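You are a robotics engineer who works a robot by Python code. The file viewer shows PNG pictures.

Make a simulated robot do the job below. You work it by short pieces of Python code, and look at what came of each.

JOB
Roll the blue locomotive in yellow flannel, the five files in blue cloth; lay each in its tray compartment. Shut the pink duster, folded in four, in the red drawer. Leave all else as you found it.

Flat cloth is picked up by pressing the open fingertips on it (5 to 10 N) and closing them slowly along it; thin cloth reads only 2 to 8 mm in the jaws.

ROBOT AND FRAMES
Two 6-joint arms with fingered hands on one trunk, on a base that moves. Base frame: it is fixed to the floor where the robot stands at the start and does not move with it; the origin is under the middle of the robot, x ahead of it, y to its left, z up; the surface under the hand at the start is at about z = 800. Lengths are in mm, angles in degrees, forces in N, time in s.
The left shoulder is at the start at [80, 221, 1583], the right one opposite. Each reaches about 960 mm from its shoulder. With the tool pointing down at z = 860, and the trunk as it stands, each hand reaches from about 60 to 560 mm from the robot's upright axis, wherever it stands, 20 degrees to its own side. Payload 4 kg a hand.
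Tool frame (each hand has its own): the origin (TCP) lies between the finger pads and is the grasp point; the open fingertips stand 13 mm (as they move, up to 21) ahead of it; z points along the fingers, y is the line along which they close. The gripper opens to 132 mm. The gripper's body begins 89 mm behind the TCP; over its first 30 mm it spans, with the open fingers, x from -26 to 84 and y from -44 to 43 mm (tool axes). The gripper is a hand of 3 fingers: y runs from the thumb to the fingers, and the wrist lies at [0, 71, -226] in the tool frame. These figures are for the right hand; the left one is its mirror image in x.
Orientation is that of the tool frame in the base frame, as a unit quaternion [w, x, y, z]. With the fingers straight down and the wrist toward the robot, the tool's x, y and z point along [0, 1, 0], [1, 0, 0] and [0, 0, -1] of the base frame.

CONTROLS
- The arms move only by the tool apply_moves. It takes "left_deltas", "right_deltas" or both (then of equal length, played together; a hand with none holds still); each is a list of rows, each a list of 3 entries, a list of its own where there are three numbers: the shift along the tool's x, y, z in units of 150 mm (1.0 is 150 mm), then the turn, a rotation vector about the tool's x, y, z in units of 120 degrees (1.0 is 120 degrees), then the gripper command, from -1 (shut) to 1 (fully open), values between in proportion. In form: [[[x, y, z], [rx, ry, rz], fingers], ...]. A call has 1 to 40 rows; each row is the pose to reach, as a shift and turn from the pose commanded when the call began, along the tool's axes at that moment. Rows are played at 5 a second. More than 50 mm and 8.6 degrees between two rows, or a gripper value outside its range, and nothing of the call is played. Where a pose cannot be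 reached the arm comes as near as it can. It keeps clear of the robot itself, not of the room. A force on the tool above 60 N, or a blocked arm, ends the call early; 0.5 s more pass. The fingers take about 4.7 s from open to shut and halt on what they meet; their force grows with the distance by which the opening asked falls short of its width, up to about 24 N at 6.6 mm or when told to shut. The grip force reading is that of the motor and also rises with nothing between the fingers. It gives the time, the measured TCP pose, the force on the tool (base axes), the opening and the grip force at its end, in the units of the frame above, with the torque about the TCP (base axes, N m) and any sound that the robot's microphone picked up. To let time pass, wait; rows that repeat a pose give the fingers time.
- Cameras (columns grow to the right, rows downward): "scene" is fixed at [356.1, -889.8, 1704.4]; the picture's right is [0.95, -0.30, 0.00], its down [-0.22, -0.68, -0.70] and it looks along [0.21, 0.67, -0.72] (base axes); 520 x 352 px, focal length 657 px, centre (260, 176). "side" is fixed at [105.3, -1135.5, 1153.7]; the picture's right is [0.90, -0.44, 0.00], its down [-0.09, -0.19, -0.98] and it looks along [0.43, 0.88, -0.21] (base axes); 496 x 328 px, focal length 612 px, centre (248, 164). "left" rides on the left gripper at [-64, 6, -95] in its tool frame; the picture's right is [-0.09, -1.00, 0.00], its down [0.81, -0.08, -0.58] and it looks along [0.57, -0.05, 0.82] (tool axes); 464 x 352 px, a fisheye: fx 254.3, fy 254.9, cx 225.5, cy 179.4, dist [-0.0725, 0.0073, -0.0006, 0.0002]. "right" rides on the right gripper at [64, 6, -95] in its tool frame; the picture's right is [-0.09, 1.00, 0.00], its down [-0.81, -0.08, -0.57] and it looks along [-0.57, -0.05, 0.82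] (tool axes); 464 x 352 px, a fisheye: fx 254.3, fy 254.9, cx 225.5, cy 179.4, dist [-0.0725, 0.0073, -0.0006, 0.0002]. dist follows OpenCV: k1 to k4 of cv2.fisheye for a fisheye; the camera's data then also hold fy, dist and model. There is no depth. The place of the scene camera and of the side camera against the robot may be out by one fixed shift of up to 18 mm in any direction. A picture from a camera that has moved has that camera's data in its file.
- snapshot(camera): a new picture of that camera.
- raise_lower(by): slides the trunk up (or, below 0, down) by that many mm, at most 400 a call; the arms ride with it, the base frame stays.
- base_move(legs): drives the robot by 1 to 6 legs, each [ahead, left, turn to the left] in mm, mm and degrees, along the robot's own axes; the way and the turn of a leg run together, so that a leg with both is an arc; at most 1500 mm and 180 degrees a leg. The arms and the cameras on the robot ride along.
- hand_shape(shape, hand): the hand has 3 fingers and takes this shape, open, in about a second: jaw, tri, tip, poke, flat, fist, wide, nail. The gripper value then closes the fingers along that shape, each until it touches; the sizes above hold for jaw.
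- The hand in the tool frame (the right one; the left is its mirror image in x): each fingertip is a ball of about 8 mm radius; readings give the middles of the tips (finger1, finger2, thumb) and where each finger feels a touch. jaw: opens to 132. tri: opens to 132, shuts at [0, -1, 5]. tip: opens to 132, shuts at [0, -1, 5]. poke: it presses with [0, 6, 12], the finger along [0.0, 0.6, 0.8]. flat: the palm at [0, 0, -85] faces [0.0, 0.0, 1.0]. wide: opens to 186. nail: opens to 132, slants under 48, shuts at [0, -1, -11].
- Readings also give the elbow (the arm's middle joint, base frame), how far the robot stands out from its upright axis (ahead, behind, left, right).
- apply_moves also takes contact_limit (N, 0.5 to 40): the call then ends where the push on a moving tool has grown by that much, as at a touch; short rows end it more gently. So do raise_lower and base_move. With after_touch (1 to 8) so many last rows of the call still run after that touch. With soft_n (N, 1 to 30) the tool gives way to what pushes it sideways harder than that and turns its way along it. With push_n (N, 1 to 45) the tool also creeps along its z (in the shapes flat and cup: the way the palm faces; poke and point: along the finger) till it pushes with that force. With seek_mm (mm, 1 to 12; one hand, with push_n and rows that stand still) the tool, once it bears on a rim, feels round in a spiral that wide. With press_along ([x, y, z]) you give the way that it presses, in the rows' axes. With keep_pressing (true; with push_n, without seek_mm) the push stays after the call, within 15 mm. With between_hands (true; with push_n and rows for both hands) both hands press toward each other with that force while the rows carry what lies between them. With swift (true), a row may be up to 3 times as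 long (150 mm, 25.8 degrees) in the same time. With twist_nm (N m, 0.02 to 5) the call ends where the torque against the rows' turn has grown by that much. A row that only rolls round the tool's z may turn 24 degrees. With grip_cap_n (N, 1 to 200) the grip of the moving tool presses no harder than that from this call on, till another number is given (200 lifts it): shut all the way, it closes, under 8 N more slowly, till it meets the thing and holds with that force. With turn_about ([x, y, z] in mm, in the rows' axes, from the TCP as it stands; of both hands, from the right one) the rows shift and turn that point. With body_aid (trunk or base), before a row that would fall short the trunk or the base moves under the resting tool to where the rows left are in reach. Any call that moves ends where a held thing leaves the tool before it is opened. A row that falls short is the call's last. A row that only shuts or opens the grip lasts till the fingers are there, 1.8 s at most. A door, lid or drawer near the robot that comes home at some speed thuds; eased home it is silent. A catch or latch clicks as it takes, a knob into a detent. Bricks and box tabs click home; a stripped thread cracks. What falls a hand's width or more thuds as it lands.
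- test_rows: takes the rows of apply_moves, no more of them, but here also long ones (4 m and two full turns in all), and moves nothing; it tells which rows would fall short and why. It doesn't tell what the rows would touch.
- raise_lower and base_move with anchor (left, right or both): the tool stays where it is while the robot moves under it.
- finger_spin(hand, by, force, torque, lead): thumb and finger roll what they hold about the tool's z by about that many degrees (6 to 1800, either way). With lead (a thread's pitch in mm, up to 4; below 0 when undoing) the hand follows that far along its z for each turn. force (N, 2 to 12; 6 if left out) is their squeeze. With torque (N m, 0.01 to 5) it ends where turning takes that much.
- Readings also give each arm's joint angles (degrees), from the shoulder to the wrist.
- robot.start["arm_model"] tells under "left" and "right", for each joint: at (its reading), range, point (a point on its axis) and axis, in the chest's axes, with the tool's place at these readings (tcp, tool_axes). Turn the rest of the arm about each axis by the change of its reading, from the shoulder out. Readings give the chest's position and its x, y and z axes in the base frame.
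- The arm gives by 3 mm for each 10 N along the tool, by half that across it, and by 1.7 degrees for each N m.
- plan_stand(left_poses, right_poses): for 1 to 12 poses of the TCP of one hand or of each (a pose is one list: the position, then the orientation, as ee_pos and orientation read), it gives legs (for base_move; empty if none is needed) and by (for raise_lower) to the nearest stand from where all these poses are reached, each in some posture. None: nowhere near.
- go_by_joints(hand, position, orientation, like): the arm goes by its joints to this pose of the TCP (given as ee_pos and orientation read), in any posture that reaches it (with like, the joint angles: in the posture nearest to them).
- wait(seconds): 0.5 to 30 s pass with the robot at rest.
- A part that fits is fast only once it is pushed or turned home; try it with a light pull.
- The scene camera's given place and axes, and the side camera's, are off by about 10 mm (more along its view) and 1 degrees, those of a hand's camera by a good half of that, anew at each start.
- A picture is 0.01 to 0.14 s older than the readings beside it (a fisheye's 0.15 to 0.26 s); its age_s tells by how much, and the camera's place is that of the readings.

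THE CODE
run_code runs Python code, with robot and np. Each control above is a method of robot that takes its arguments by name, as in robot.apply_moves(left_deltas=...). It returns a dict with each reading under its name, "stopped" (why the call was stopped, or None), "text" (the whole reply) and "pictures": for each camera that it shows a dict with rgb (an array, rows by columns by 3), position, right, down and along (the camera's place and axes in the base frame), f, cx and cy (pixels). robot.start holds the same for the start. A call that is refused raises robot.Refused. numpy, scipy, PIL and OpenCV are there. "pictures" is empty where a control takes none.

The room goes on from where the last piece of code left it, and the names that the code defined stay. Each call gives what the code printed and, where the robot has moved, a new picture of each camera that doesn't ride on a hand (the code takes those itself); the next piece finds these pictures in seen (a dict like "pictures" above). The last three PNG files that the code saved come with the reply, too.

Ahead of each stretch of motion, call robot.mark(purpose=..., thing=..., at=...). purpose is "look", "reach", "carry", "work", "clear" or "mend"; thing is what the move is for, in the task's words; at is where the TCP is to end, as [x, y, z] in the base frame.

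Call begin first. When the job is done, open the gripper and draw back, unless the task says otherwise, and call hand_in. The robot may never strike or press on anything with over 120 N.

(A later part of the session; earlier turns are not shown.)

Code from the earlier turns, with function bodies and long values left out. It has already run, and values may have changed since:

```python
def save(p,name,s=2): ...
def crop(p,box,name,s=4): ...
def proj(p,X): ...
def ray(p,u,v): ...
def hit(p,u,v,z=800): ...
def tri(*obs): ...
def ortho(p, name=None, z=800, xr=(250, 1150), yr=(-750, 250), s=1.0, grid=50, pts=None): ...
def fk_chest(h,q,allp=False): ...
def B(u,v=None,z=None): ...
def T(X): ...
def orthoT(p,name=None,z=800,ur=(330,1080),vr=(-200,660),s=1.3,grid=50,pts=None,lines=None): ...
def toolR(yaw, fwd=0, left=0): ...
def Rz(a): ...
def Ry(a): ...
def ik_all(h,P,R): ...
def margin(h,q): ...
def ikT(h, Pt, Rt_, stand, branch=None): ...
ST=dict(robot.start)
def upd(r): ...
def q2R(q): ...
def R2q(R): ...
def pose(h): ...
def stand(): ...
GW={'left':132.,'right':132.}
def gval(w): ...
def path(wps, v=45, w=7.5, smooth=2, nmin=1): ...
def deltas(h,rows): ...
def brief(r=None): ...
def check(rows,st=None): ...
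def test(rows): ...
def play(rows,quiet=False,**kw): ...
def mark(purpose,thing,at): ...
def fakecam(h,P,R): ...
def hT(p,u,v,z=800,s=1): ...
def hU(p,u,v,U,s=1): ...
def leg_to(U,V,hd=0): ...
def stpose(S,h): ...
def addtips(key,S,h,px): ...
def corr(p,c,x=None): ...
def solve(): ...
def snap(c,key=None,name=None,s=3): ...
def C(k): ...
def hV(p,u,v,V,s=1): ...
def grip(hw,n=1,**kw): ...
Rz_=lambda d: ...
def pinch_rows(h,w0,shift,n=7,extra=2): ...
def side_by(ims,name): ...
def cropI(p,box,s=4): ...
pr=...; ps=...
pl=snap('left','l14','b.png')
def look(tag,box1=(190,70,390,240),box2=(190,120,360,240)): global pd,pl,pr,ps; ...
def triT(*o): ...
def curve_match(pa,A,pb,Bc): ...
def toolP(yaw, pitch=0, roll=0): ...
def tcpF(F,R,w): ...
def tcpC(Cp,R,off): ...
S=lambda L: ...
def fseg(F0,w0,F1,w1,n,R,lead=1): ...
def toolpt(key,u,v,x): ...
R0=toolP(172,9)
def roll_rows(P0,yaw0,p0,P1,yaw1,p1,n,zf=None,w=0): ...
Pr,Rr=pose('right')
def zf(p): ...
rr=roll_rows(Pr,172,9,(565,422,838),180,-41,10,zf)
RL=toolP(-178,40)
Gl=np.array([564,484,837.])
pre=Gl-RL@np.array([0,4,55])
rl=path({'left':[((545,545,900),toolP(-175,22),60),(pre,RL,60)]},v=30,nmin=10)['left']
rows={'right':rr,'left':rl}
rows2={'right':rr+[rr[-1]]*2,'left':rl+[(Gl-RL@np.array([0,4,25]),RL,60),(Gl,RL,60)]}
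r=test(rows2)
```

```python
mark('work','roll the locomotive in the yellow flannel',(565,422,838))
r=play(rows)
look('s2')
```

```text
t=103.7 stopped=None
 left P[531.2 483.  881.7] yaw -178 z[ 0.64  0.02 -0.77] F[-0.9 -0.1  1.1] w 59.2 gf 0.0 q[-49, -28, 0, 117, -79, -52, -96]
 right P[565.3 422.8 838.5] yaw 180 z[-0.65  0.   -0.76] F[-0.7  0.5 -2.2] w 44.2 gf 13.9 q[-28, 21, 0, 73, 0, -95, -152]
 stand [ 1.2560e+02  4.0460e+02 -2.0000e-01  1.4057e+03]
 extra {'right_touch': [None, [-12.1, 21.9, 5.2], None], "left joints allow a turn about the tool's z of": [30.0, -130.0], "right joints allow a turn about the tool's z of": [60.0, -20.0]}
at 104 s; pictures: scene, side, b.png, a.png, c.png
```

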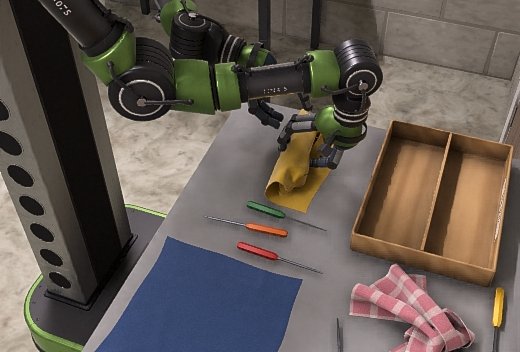

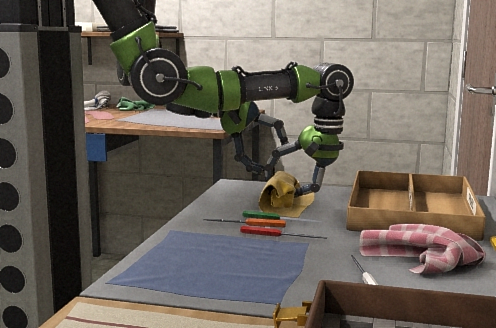

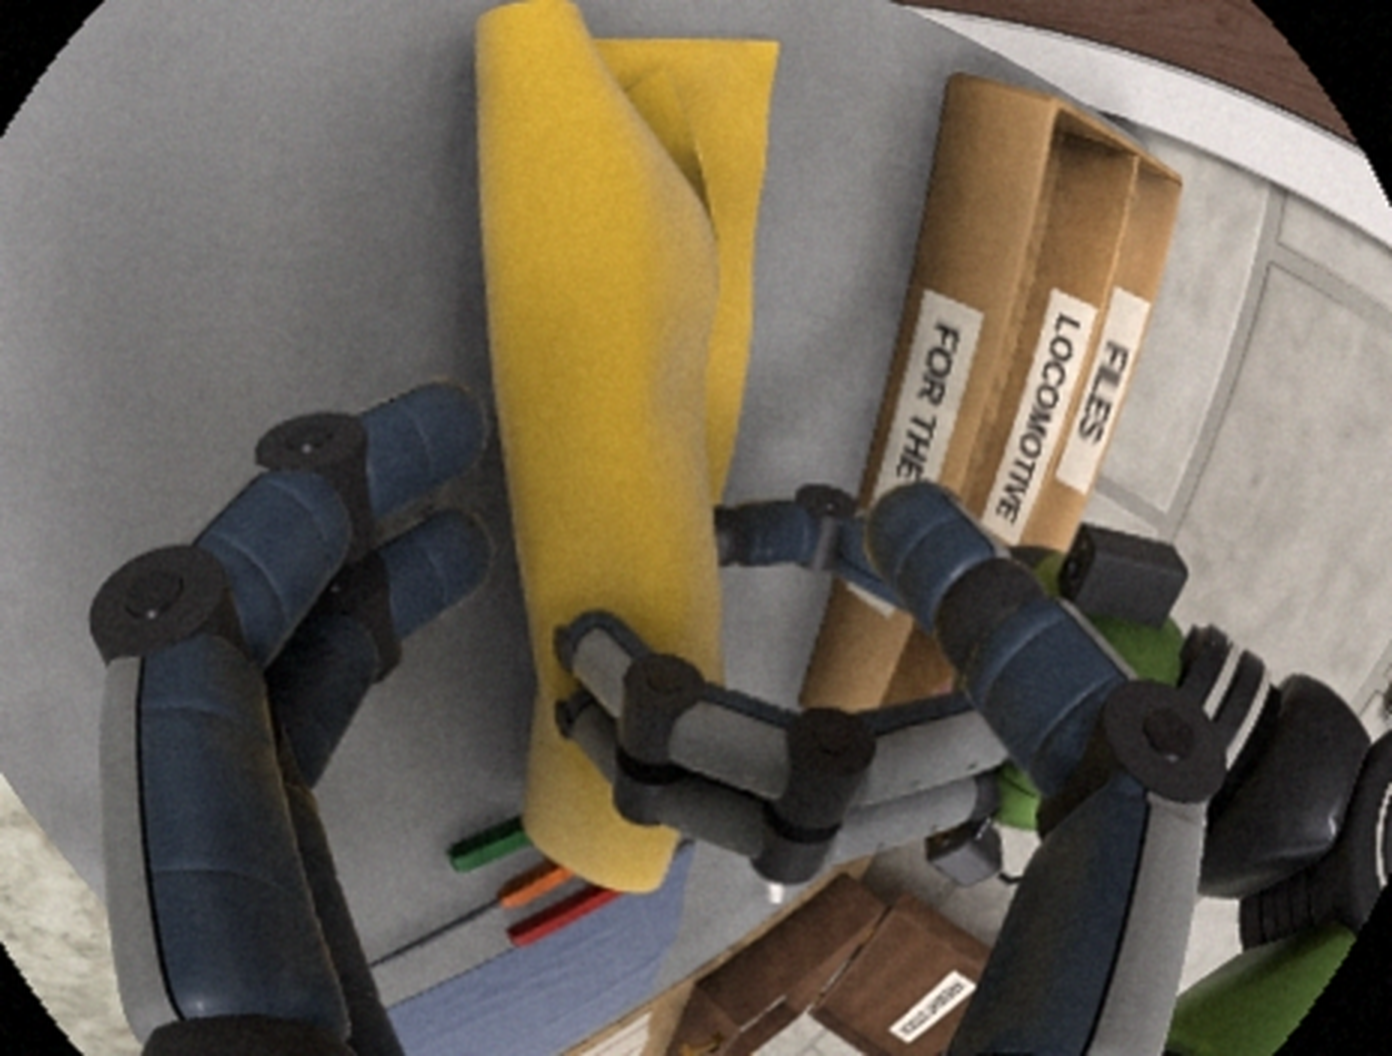

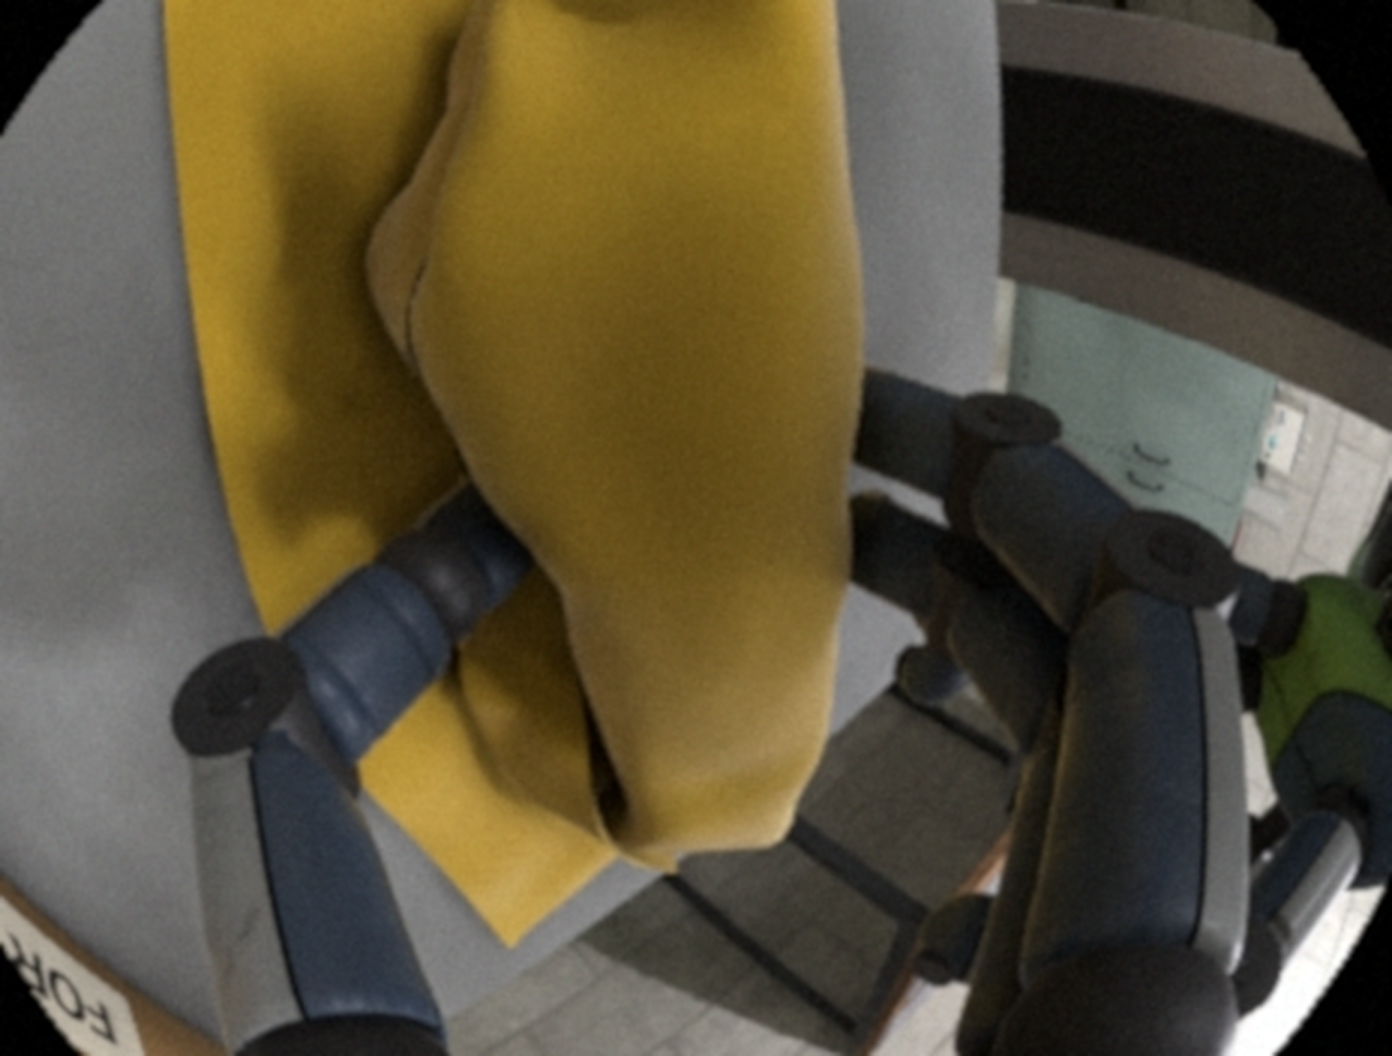

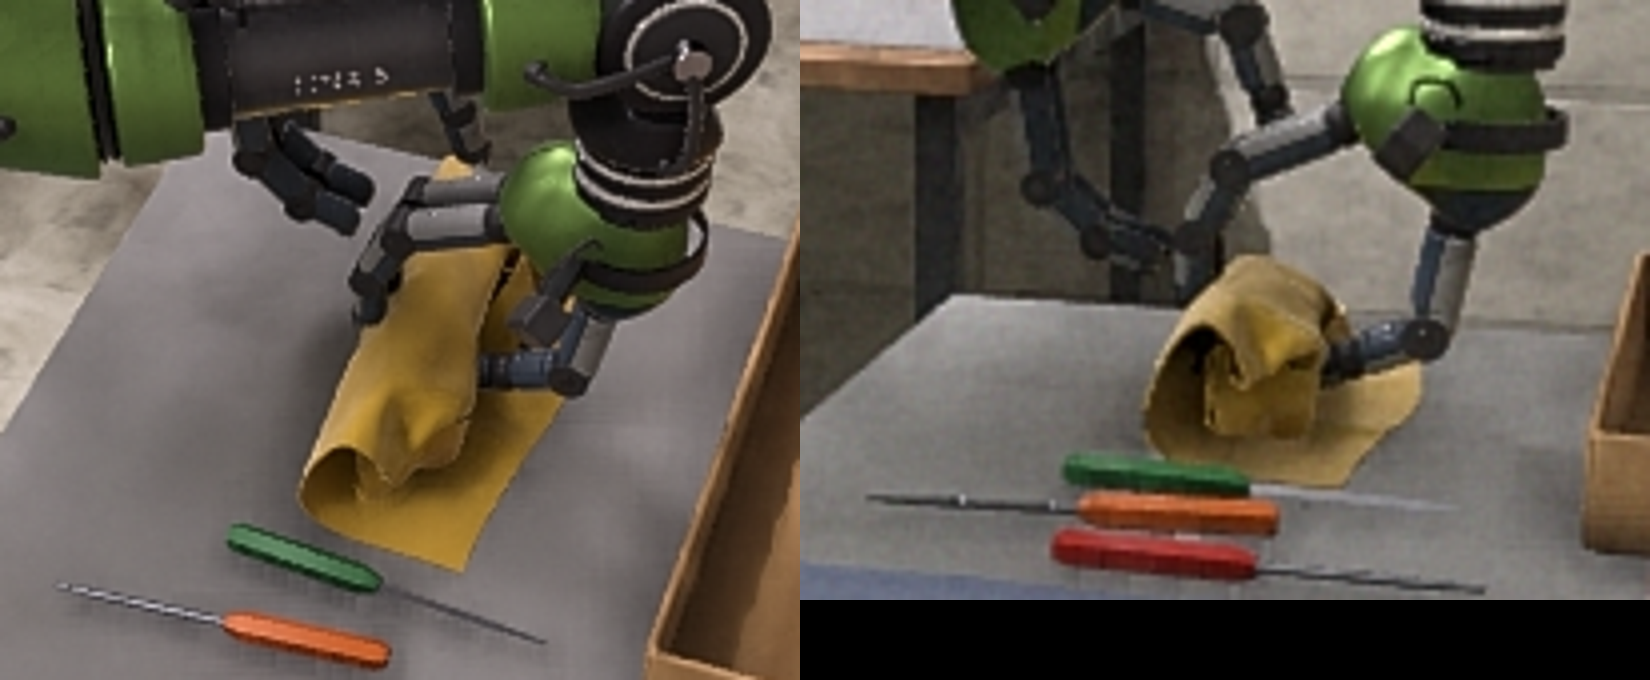

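```python
print('tail edge',[hT(pl,u,v,802,3).tolist() for u,v in [(778,42),(765,200),(750,350),(725,490)]])
print('tail edge r',[hT(pr,u,v,802,3).tolist() for u,v in [(163,10),(190,330),(260,620),(513,945)]])
print('scene',hT(ps,190+462/4,70+570/4,802),hT(ps,190+305/4,70+510/4,805))
# outline of the bundle in left tool frame: rays hitting the plane tool z = 55 (through the planned grip point)
Pl,Rl=pose('left')
def ray_T(p,u,v,s=3):
    a=hT(p,u,v,800,s); c=T(np.array(p['position'])); d=a-c; return c,d/np.linalg.norm(d)
for u,v in [(478,30),(483,200),(495,400),(515,560),(535,690),(590,20),(660,140),(718,260),(708,380),(715,520),(722,660)]:
    c,d=ray_T(pl,u,v); ct=Rl.T@(c-Pl); dt=Rl.T@d
    out=[]
    for zz in (35,55):
        k=(zz-ct[2])/dt[2]; out.append((ct+k*dt).round(0).tolist())
    print((u,v),out)
```

```text
tail edge [[620.5, 564.9, 802.0], [624.6, 516.8, 802.0], [628.4, 469.2, 802.0], [627.8, 419.4, 802.0]]
tail edge r [[618.7, 327.6, 802.0], [623.6, 377.9, 802.0], [630.6, 427.6, 802.0], [620.1, 564.9, 802.0]]
scene [617.6 316.6 802. ] [539.  324.7 805. ]
(478, 30) [[-73.0, 39.0, 35.0], [-74.0, 45.0, 55.0]]
(483, 200) [[-41.0, 37.0, 35.0], [-37.0, 42.0, 55.0]]
(495, 400) [[-2.0, 35.0, 35.0], [8.0, 40.0, 55.0]]
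(515, 560) [[35.0, 32.0, 35.0], [51.0, 36.0, 55.0]]
(535, 690) [[76.0, 29.0, 35.0], [98.0, 32.0, 55.0]]
(590, 20) [[-74.0, 21.0, 35.0], [-76.0, 23.0, 55.0]]
(660, 140) [[-53.0, 8.0, 35.0], [-51.0, 8.0, 55.0]]
(718, 260) [[-33.0, -4.0, 35.0], [-27.0, -6.0, 55.0]]
(708, 380) [[-10.0, -5.0, 35.0], [-1.0, -6.0, 55.0]]
(715, 520) [[21.0, -10.0, 35.0], [35.0, -12.0, 55.0]]
(722, 660) [[60.0, -16.0, 35.0], [80.0, -19.0, 55.0]]
at 104 s; pictures: none, as the robot has not moved
```

```python
Pl,Rl=pose('left'); RL=toolP(-179,40)
def inL(x,y,z): return Pl+Rl@np.array([x,y,z],float)
mark('reach','locomotive in yellow flannel',inL(9,10,52))
rows={'left':[(inL(4,9,12),RL,56),(inL(8,13,28),RL,56),(inL(9,13,40),RL,56),(inL(9,13,46),RL,56)]}
print([(tcpF((0,0,0),RL,56)*-1+a[0]).round(1).tolist() for a in rows['left']])
r=play(rows,contact_limit=8)
if not r['stopped']:
    rows={'left':[(inL(9,12,48),RL,46),(inL(9,11,51),RL,30),(inL(9,10,53),RL,0),(inL(9,10,53),RL,0)]}
    r=play(rows,grip_cap_n=15)
print(ST['left_fingertips'],ST.get('left_touch'))
look('s3')
```

```text
[[507.5, 478.7, 839.6], [514.9, 474.9, 824.7], [522.6, 474.2, 815.5], [526.5, 474.4, 810.9]]
t=106.4 stopped=None
 left P[551.4 474.7 837.8] yaw -179 z[ 0.64  0.01 -0.77] F[-1.2 -0.2  1.3] w 56.3 gf 0.1 q[-46, -25, 0, 107, -83, -47, -89]
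 right P[565.5 422.8 838.3] yaw 180 z[-0.65  0.   -0.76] F[-0.8  0.3 -1.9] w 44.2 gf 14.1 q[-28, 21, 0, 73, 0, -95, -152]
 stand [ 1.2580e+02  4.0440e+02 -2.0000e-01  1.4057e+03]
 extra {'right_touch': [None, [-12.6, 22.6, 5.2], None], "left joints allow a turn about the tool's z of": [30.0, -300.0]}
t=107.7 stopped=None
 left P[557.1 475.2 834.9] yaw -179 z[ 0.64  0.01 -0.76] F[-2.7 -0.3  1.2] w 23.4 gf 1.4 q[-45, -24, 0, 106, -84, -46, -88]
 right P[565.7 422.7 838.4] yaw 180 z[-0.65  0.   -0.76] F[ 1.1  0.2 -2.3] w 44.2 gf 13.9 q[-28, 21, 0, 73, 0, -95, -152]
 stand [ 1.2570e+02  4.0440e+02 -2.0000e-01  1.4057e+03]
 extra {'right_touch': [None, [-10.5, 21.3, 4.9], None], "left joints allow a turn about the tool's z of": [30.0, -300.0]}
[[-11.3, 25.2, 5.9], [12.6, 24.0, 6.5], [-0.1, -22.4, 4.8]] [None, None, [5.8, -21.1, 14.0]]
at 108 s; pictures: scene, side, b.png, a.png, c.png
```

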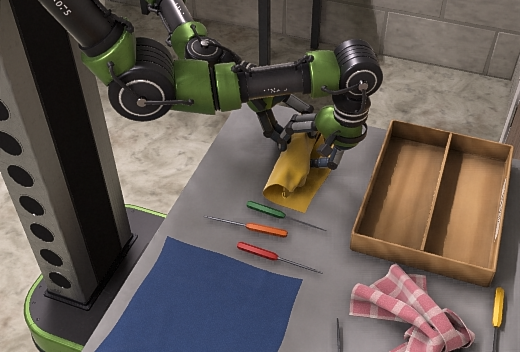

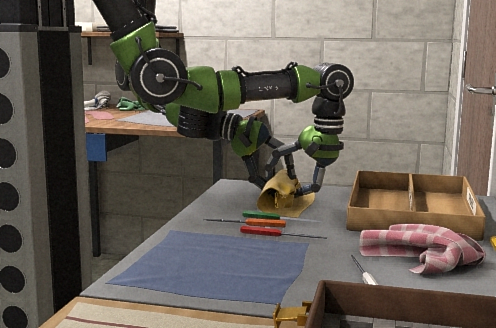

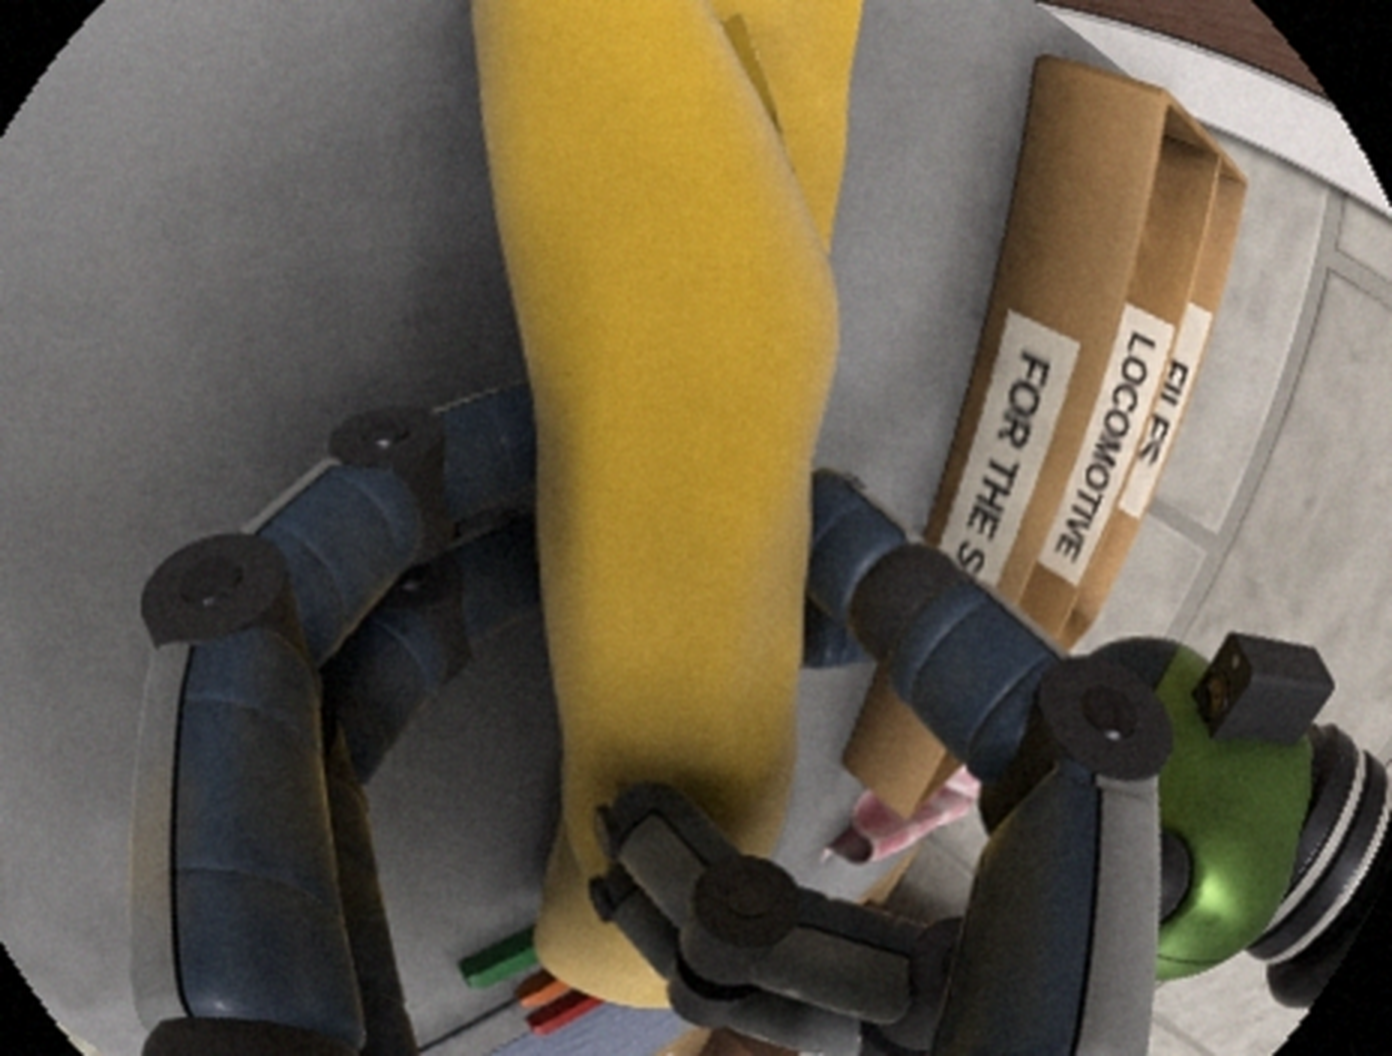

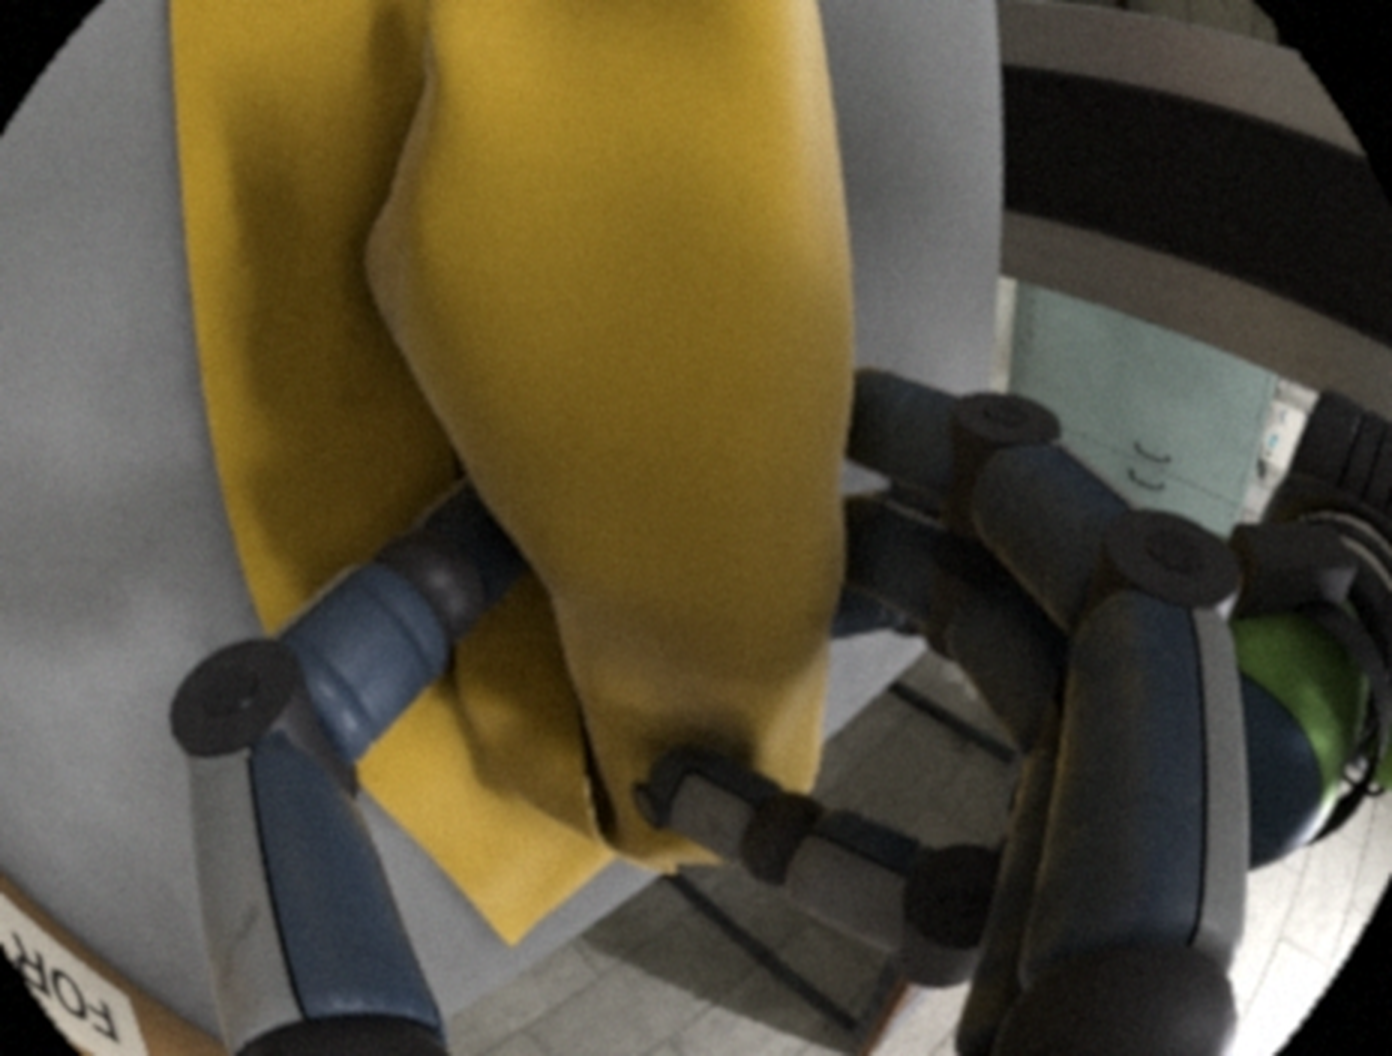

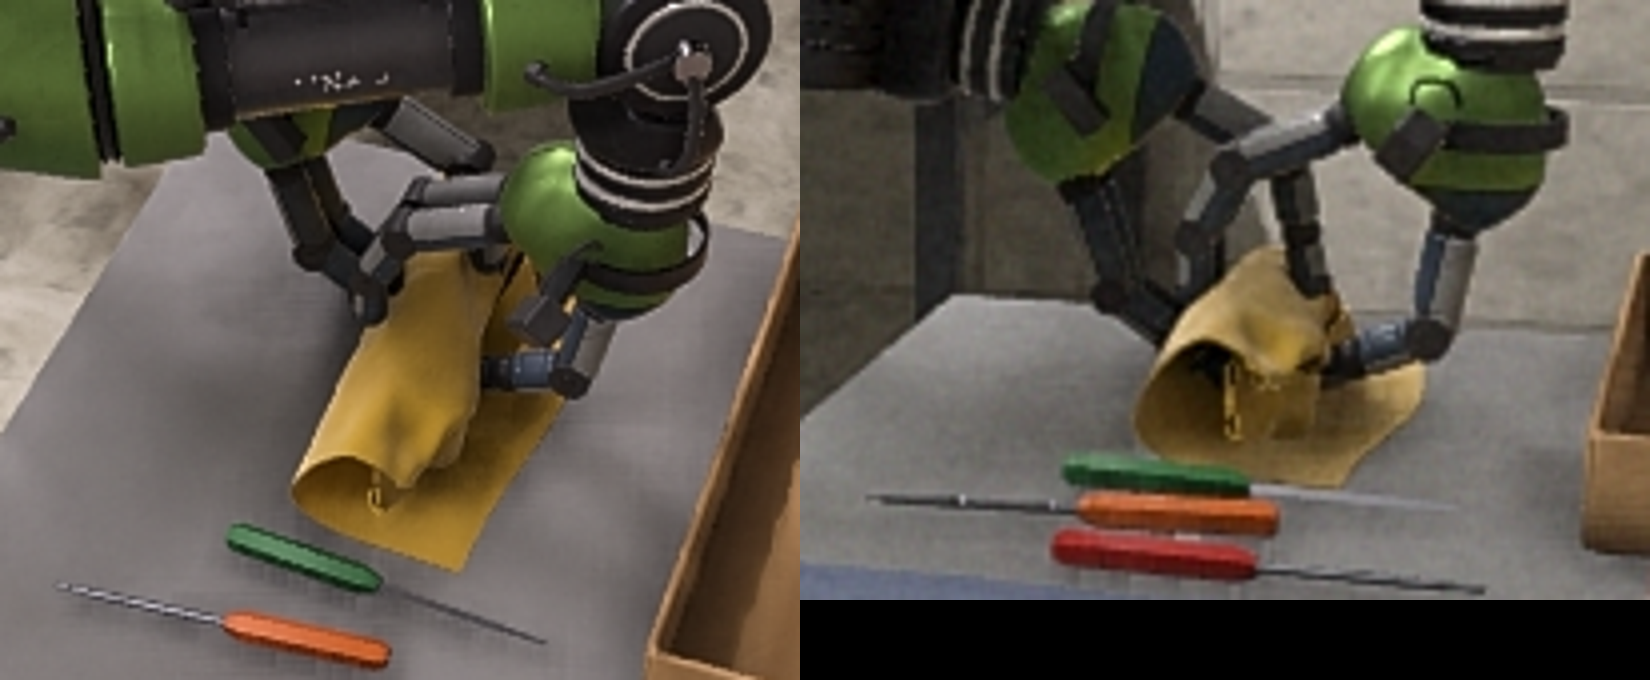

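```python
r=robot.snapshot(camera='left'); print(r['text']); print([k for k in r])
```

```text
taken
['stopped', 'text', 'taken', 'pictures']
at 108 s; pictures: none, as the robot has not moved
```

```python
r=upd(robot.wait(seconds=0.5)); brief(r); print(ST['left_fingertips'],ST.get('left_touch'),ST['left_torque'],ST['right_torque'])
```

```text
t=108.2 stopped=None
 left P[557.4 475.2 834.7] yaw -179 z[ 0.64  0.01 -0.76] F[-1.5 -0.1  1.3] w 25.3 gf 14.9 q[-45, -24, 0, 106, -84, -46, -88]
 right P[565.4 422.8 838.6] yaw 180 z[-0.65  0.   -0.76] F[-0.5  0.5 -0.8] w 44.2 gf 14.0 q[-28, 21, 0, 73, 0, -95, -152]
 stand [ 1.2570e+02  4.0440e+02 -2.0000e-01  1.4057e+03]
 extra {'left_mean force': [-1.74, 1.27, 1.23], 'left_touch': [[-12.2, 19.8, 0.3], None, None], 'right_mean force': [0.45, -0.07, -1.54], 'right_touch': [None, [-12.4, 21.9, 4.7], None]}
[[-12.3, 23.0, 6.0], [12.1, 23.6, 5.3], [-0.3, -20.1, 4.1]] [[-12.2, 19.8, 0.3], None, None] [0.06, -0.07, 0.05] [-0.07, -0.02, 0.1]
at 108 s; pictures: scene, side
```

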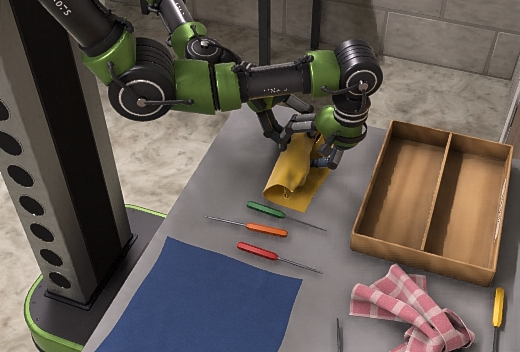

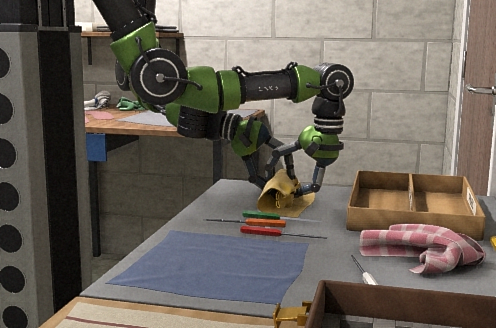

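```python
Pr,Rr=pose('right'); Pl,Rl=pose('left')
def inR(x,y,z): return Pr+Rr@np.array([x,y,z],float)
r1=[(inR(0,0,0),Rr,58),(inR(0,0,-2),Rr,58),(inR(0,0,-14),Rr,58),(inR(6,0,-36),Rr,58)]
l1=[(Pl,Rl,0)]*4
n=16
l2=roll_rows(Pl,181,40,(560,475,841),180,-45,13,lambda p: 838.5+ (0 if p>-25 else 2.5*(-25-p)/20))
l2=[l2[0][:0]+(Pl+np.array([0,0,2.]),Rl,0)]+l2+[l2[-1]]*2
RR=toolP(180,45); Gr=np.array([560,424,841.])
preR=Gr+RR@np.array([0,0,-58])
# right path from r1 end
def spline_rows(keys,n,w):
    from scipy.interpolate import PchipInterpolator
    t=[k[0] for k in keys]; X=np.array([list(k[1])+list(k[2]) for k in keys],float); f=PchipInterpolator(t,X)
    return [(f(i)[:3],toolP(*f(i)[3:]),w) for i in np.linspace(t[0],t[-1],n+1)[1:]]
r2=spline_rows([(0,r1[-1][0],(180,-41,0)),(3,(600,370,895),(180,-27,0)),(7,(565,335,905),(180,0,0)),(12,(525,380,895),(180,33,0)),(16,preR,(180,45,0))],16,60)
rowsA={'right':r1+r2,'left':l1+l2}
print(len(r1+r2),len(l1+l2))
check(rowsA); r=test(rowsA)
rowsB={'right':r1+r2+[(Gr+RR@np.array([0,0,-30]),RR,60),(Gr+RR@np.array([0,0,-6]),RR,60)],'left':l1+l2+[l2[-1]]*2}
check(rowsB); r=test(rowsB)
```

```text
20 20
right n 20 min margin 13.4 end q [-66, -18, 0, 106, -85, -65, -91]
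left n 20 min margin 10.1 end q [-18, 17, 0, 77, 2, -99, -162]
every row is in reach
left fingertips at the last pose, as now bent (base frame): [[725.0, 39.0, 853.0], [711.0, 19.0, 853.0], [743.0, 9.0, 824.0]]
right fingertips at the last pose, as now bent (base frame): [[649.0, 3.0, 858.0], [664.0, 22.0, 858.0], [688.0, -13.0, 901.0]]
right n 22 min margin 13.4 end q [-59, -14, 0, 97, -89, -58, -85]
left n 22 min margin 10.1 end q [-18, 17, 0, 77, 2, -99, -162]
every row is in reach
left fingertips at the last pose, as now bent (base frame): [[725.0, 39.0, 853.0], [711.0, 19.0, 853.0], [743.0, 9.0, 824.0]]
right fingertips at the last pose, as now bent (base frame): [[678.0, -19.0, 821.0], [693.0, -1.0, 821.0], [717.0, -35.0, 864.0]]
at 108 s; pictures: scene, side
```

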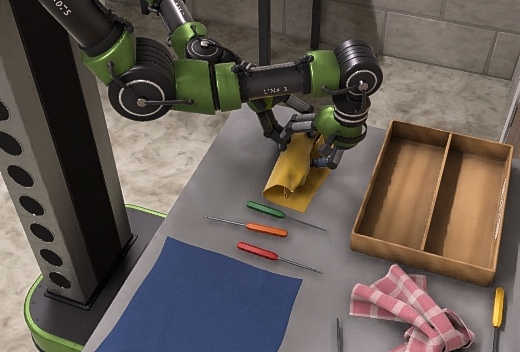

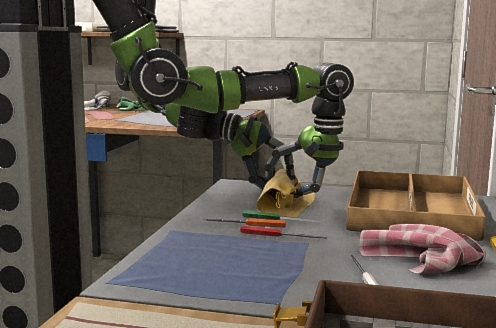

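```python
mark('work','roll the locomotive in the yellow flannel',(560,475,841))
r=play(rowsA)
look('s4')
```

```text
t=113.5 stopped=None
 left P[560.  474.3 840.8] yaw 180 z[-0.71 -0.   -0.71] F[-1.3  0.9 -3. ] w 24.6 gf 14.7 q[-18, 16, 0, 79, 2, -100, -162]
 right P[519.6 422.5 882. ] yaw -180 z[ 0.71  0.   -0.71] F[ 1.  -1.   0.4] w 59.8 gf 0.1 q[-66, -18, 0, 107, -85, -66, -91]
 stand [ 1.2590e+02  4.0360e+02 -2.0000e-01  1.4057e+03]
 extra {'left_touch': [None, [10.6, 16.4, 0.9], [1.0, -15.3, -2.9]], "left joints allow a turn about the tool's z of": [10.0, -50.0], "right joints allow a turn about the tool's z of": [60.0, -50.0]}
at 114 s; pictures: scene, side, b.png, a.png, c.png
```

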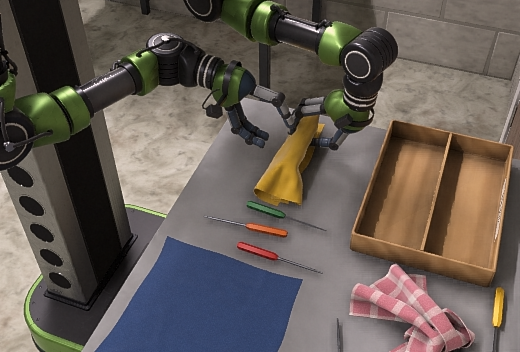

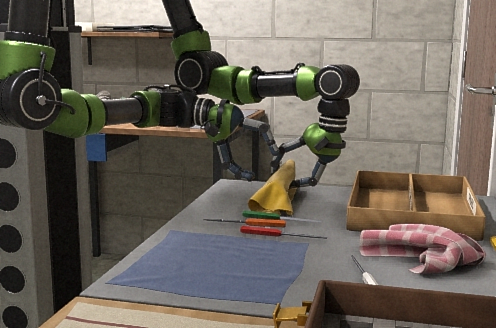

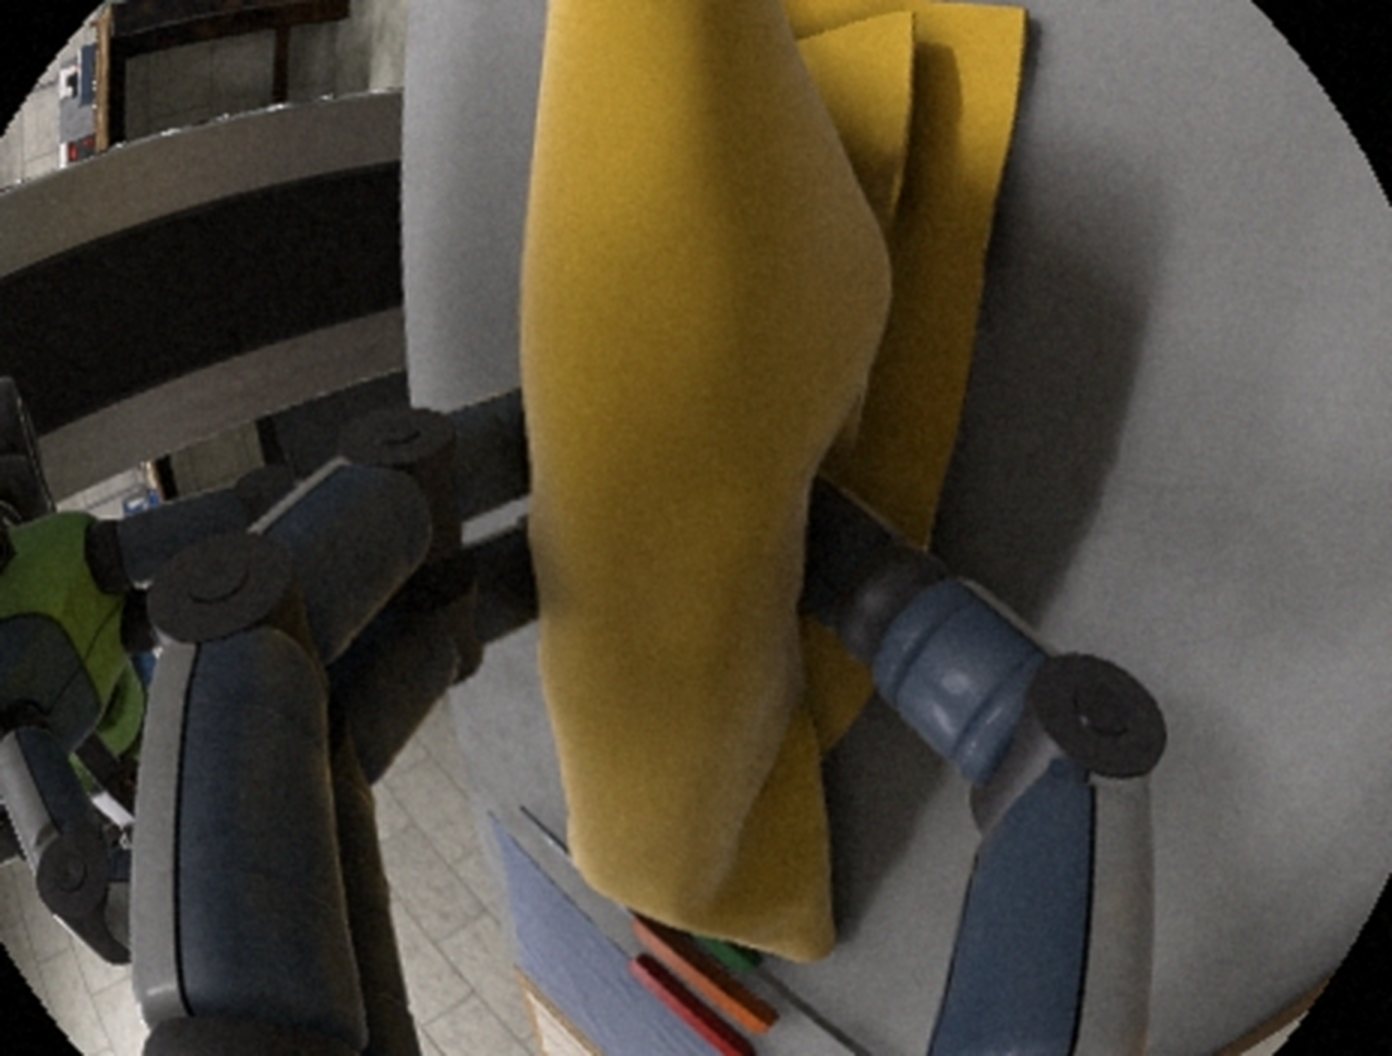

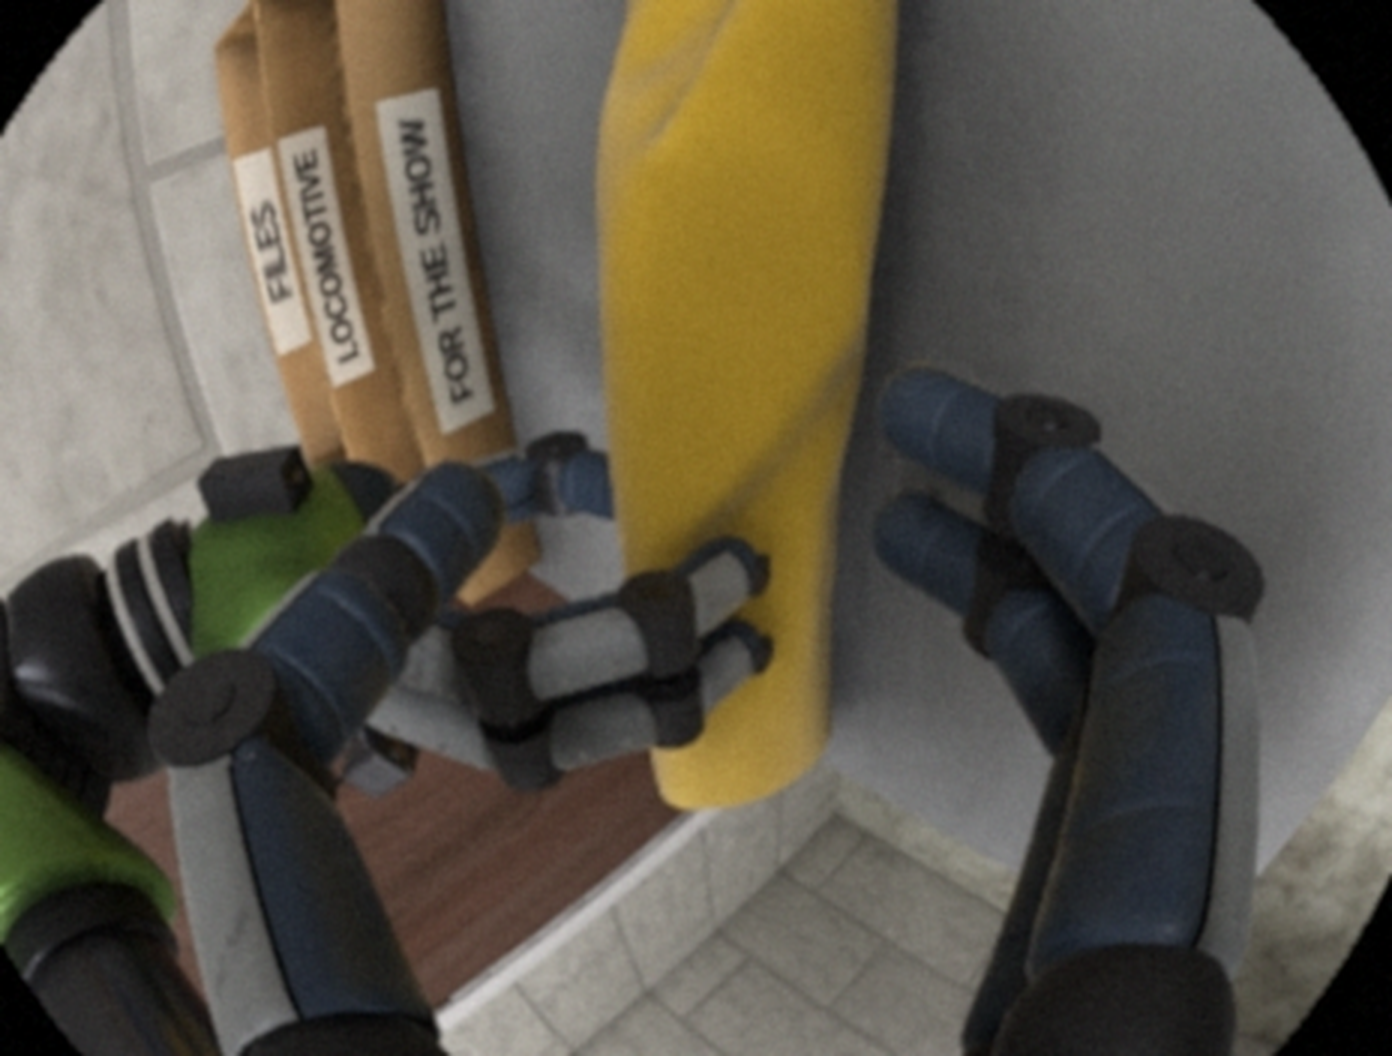

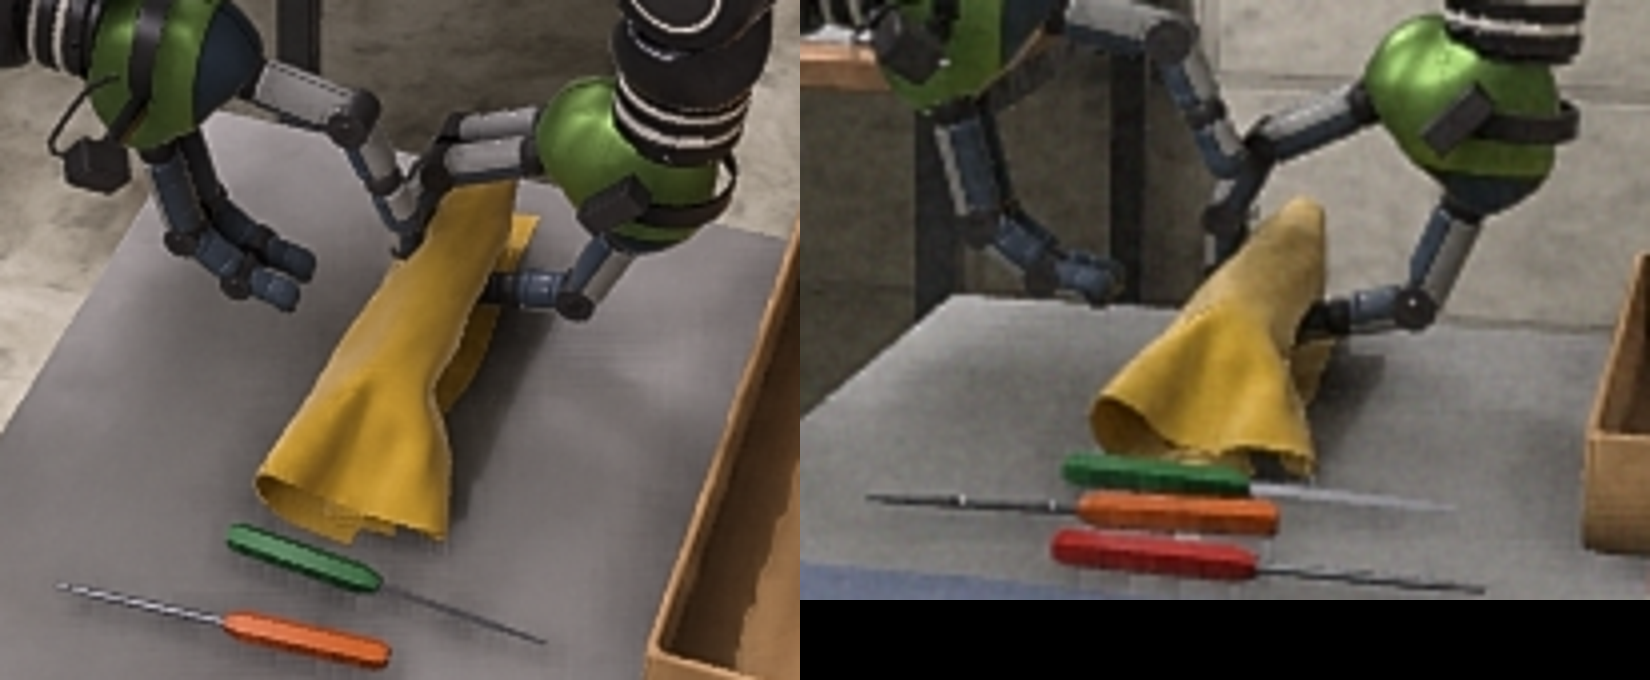

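```python
def in_tool(h,p,pts,zs,s=3):
    P,R=pose(h)
    for u,v in pts:
        c,d=ray_T(p,u,v,s); ct=R.T@(c-P); dt=R.T@d
        print((u,v),[(ct+(zz-ct[2])/dt[2]*dt).round(0).tolist() for zz in zs])
in_tool('right',pr,[(625,20),(600,170),(605,330),(615,480),(628,570),(655,770),(895,20),(885,180),(862,350),(842,480),(832,600),(830,740)],(45,60))
print('left')
in_tool('left',pl,[(522,330),(530,480),(543,650),(570,830),(888,280),(810,480),(800,680),(740,830)],(-20,-10))
print('tail edge',[hT(pl,u,v,802,3).tolist() for u,v in [(1025,10),(985,270),(935,530),(865,710),(822,752),(832,945)]])
print('scene',[hT(ps,190+u/4,70+v/4,802).tolist() for u,v in [(348,543),(445,540),(262,505),(540,215)]])
```

```text
(625, 20) [[77.0, -4.0, 45.0], [78.0, -4.0, 60.0]]
(600, 170) [[47.0, -11.0, 45.0], [45.0, -13.0, 60.0]]
(605, 330) [[14.0, -15.0, 45.0], [9.0, -17.0, 60.0]]
(615, 480) [[-21.0, -17.0, 45.0], [-30.0, -20.0, 60.0]]
(628, 570) [[-46.0, -18.0, 45.0], [-57.0, -20.0, 60.0]]
(655, 770) [[-124.0, -20.0, 45.0], [-143.0, -23.0, 60.0]]
(895, 20) [[76.0, 46.0, 45.0], [77.0, 51.0, 60.0]]
(885, 180) [[42.0, 42.0, 45.0], [40.0, 46.0, 60.0]]
(862, 350) [[6.0, 37.0, 45.0], [-0.0, 41.0, 60.0]]
(842, 480) [[-25.0, 33.0, 45.0], [-35.0, 36.0, 60.0]]
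(832, 600) [[-60.0, 32.0, 45.0], [-73.0, 34.0, 60.0]]
(830, 740) [[-116.0, 34.0, 45.0], [-134.0, 37.0, 60.0]]
left
(522, 330) [[-37.0, 17.0, -20.0], [-33.0, 19.0, -10.0]]
(530, 480) [[-19.0, 17.0, -20.0], [-12.0, 18.0, -10.0]]
(543, 650) [[8.0, 16.0, -20.0], [18.0, 17.0, -10.0]]
(570, 830) [[55.0, 12.0, -20.0], [71.0, 14.0, -10.0]]
(888, 280) [[-47.0, -20.0, -20.0], [-44.0, -23.0, -10.0]]
(810, 480) [[-22.0, -16.0, -20.0], [-16.0, -18.0, -10.0]]
(800, 680) [[11.0, -21.0, -20.0], [21.0, -24.0, -10.0]]
(740, 830) [[51.0, -18.0, -20.0], [67.0, -21.0, -10.0]]
tail edge [[583.1, 560.6, 802.0], [583.6, 517.7, 802.0], [587.1, 472.1, 802.0], [586.0, 425.4, 802.0], [580.0, 405.6, 802.0], [607.0, 333.5, 802.0]]
scene [[563.6, 314.7, 802.0], [604.7, 331.5, 802.0], [518.2, 323.6, 802.0], [580.4, 564.3, 802.0]]
at 114 s; pictures: none, as the robot has not moved
```

```python
Pr,Rr=pose('right'); RR=toolP(180,45)
mark('reach','locomotive rolled in yellow flannel',inR(-7,6,50))
rows={'right':[(inR(-3,5,12),RR,58),(inR(-7,7,28),RR,58),(inR(-7,7,41),RR,58),(inR(-7,7,48),RR,58)]}
print([(tcpF((0,0,0),RR,58)*-1+a[0]).round(1).tolist() for a in rows['right']])
r=play(rows,contact_limit=8)
if not r['stopped']:
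    rows={'right':[(inR(-7,6.5,49),RR,48),(inR(-7,6,50),RR,0),(inR(-7,6,50),RR,0),(inR(-7,6,50),RR,0)]}
    r=play(rows,grip_cap_n=15)
print(ST['right_fingertips'],ST.get('right_touch'))
look('s5')
```

```text
[[501.7, 425.6, 840.1], [511.6, 429.6, 827.4], [520.8, 429.6, 818.2], [525.8, 429.7, 813.3]]
t=116.0 stopped=None
 left P[559.9 474.3 840.8] yaw 180 z[-0.7   0.   -0.71] F[-1.   1.  -3.1] w 24.6 gf 15.9 q[-18, 16, 0, 79, 2, -100, -162]
 right P[547.8 429.7 843.4] yaw -180 z[ 0.71  0.   -0.71] F[ 0.8 -0.8  0.8] w 58.2 gf 0.1 q[-62, -14, 0, 97, -88, -61, -85]
 stand [ 1.2590e+02  4.0360e+02 -2.0000e-01  1.4057e+03]
 extra {'left_touch': [None, [10.4, 16.4, 1.0], [1.3, -15.4, -3.3]], "right joints allow a turn about the tool's z of": [70.0, -50.0]}
t=117.5 stopped=None
 left P[560.4 474.4 841.2] yaw -180 z[-0.7  -0.   -0.71] F[ 0.3  1.2 -2.3] w 24.6 gf 14.8 q[-18, 16, 0, 79, 2, -100, -162]
 right P[550.3 429.6 841.9] yaw 180 z[ 0.7  -0.01 -0.71] F[-0.8 -1.2  0.5] w 39.7 gf 0.0 q[-61, -14, 0, 97, -88, -61, -85]
 stand [ 1.2590e+02  4.0360e+02 -2.0000e-01  1.4057e+03]
 extra {'left_mean force': [0.28, 1.04, -3.23], 'left_touch': [None, [10.9, 14.4, 3.8], [1.3, -15.2, -3.8]], 'right_mean force': [-0.7, -0.67, 0.98], "right joints allow a turn about the tool's z of": [70.0, -50.0]}
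[[11.8, 25.7, 6.4], [-12.2, 25.3, 5.9], [0.1, -34.2, 5.5]] [None, [-12.4, 21.9, 4.7], None]
at 118 s; pictures: scene, side, b.png, a.png, c.png
```

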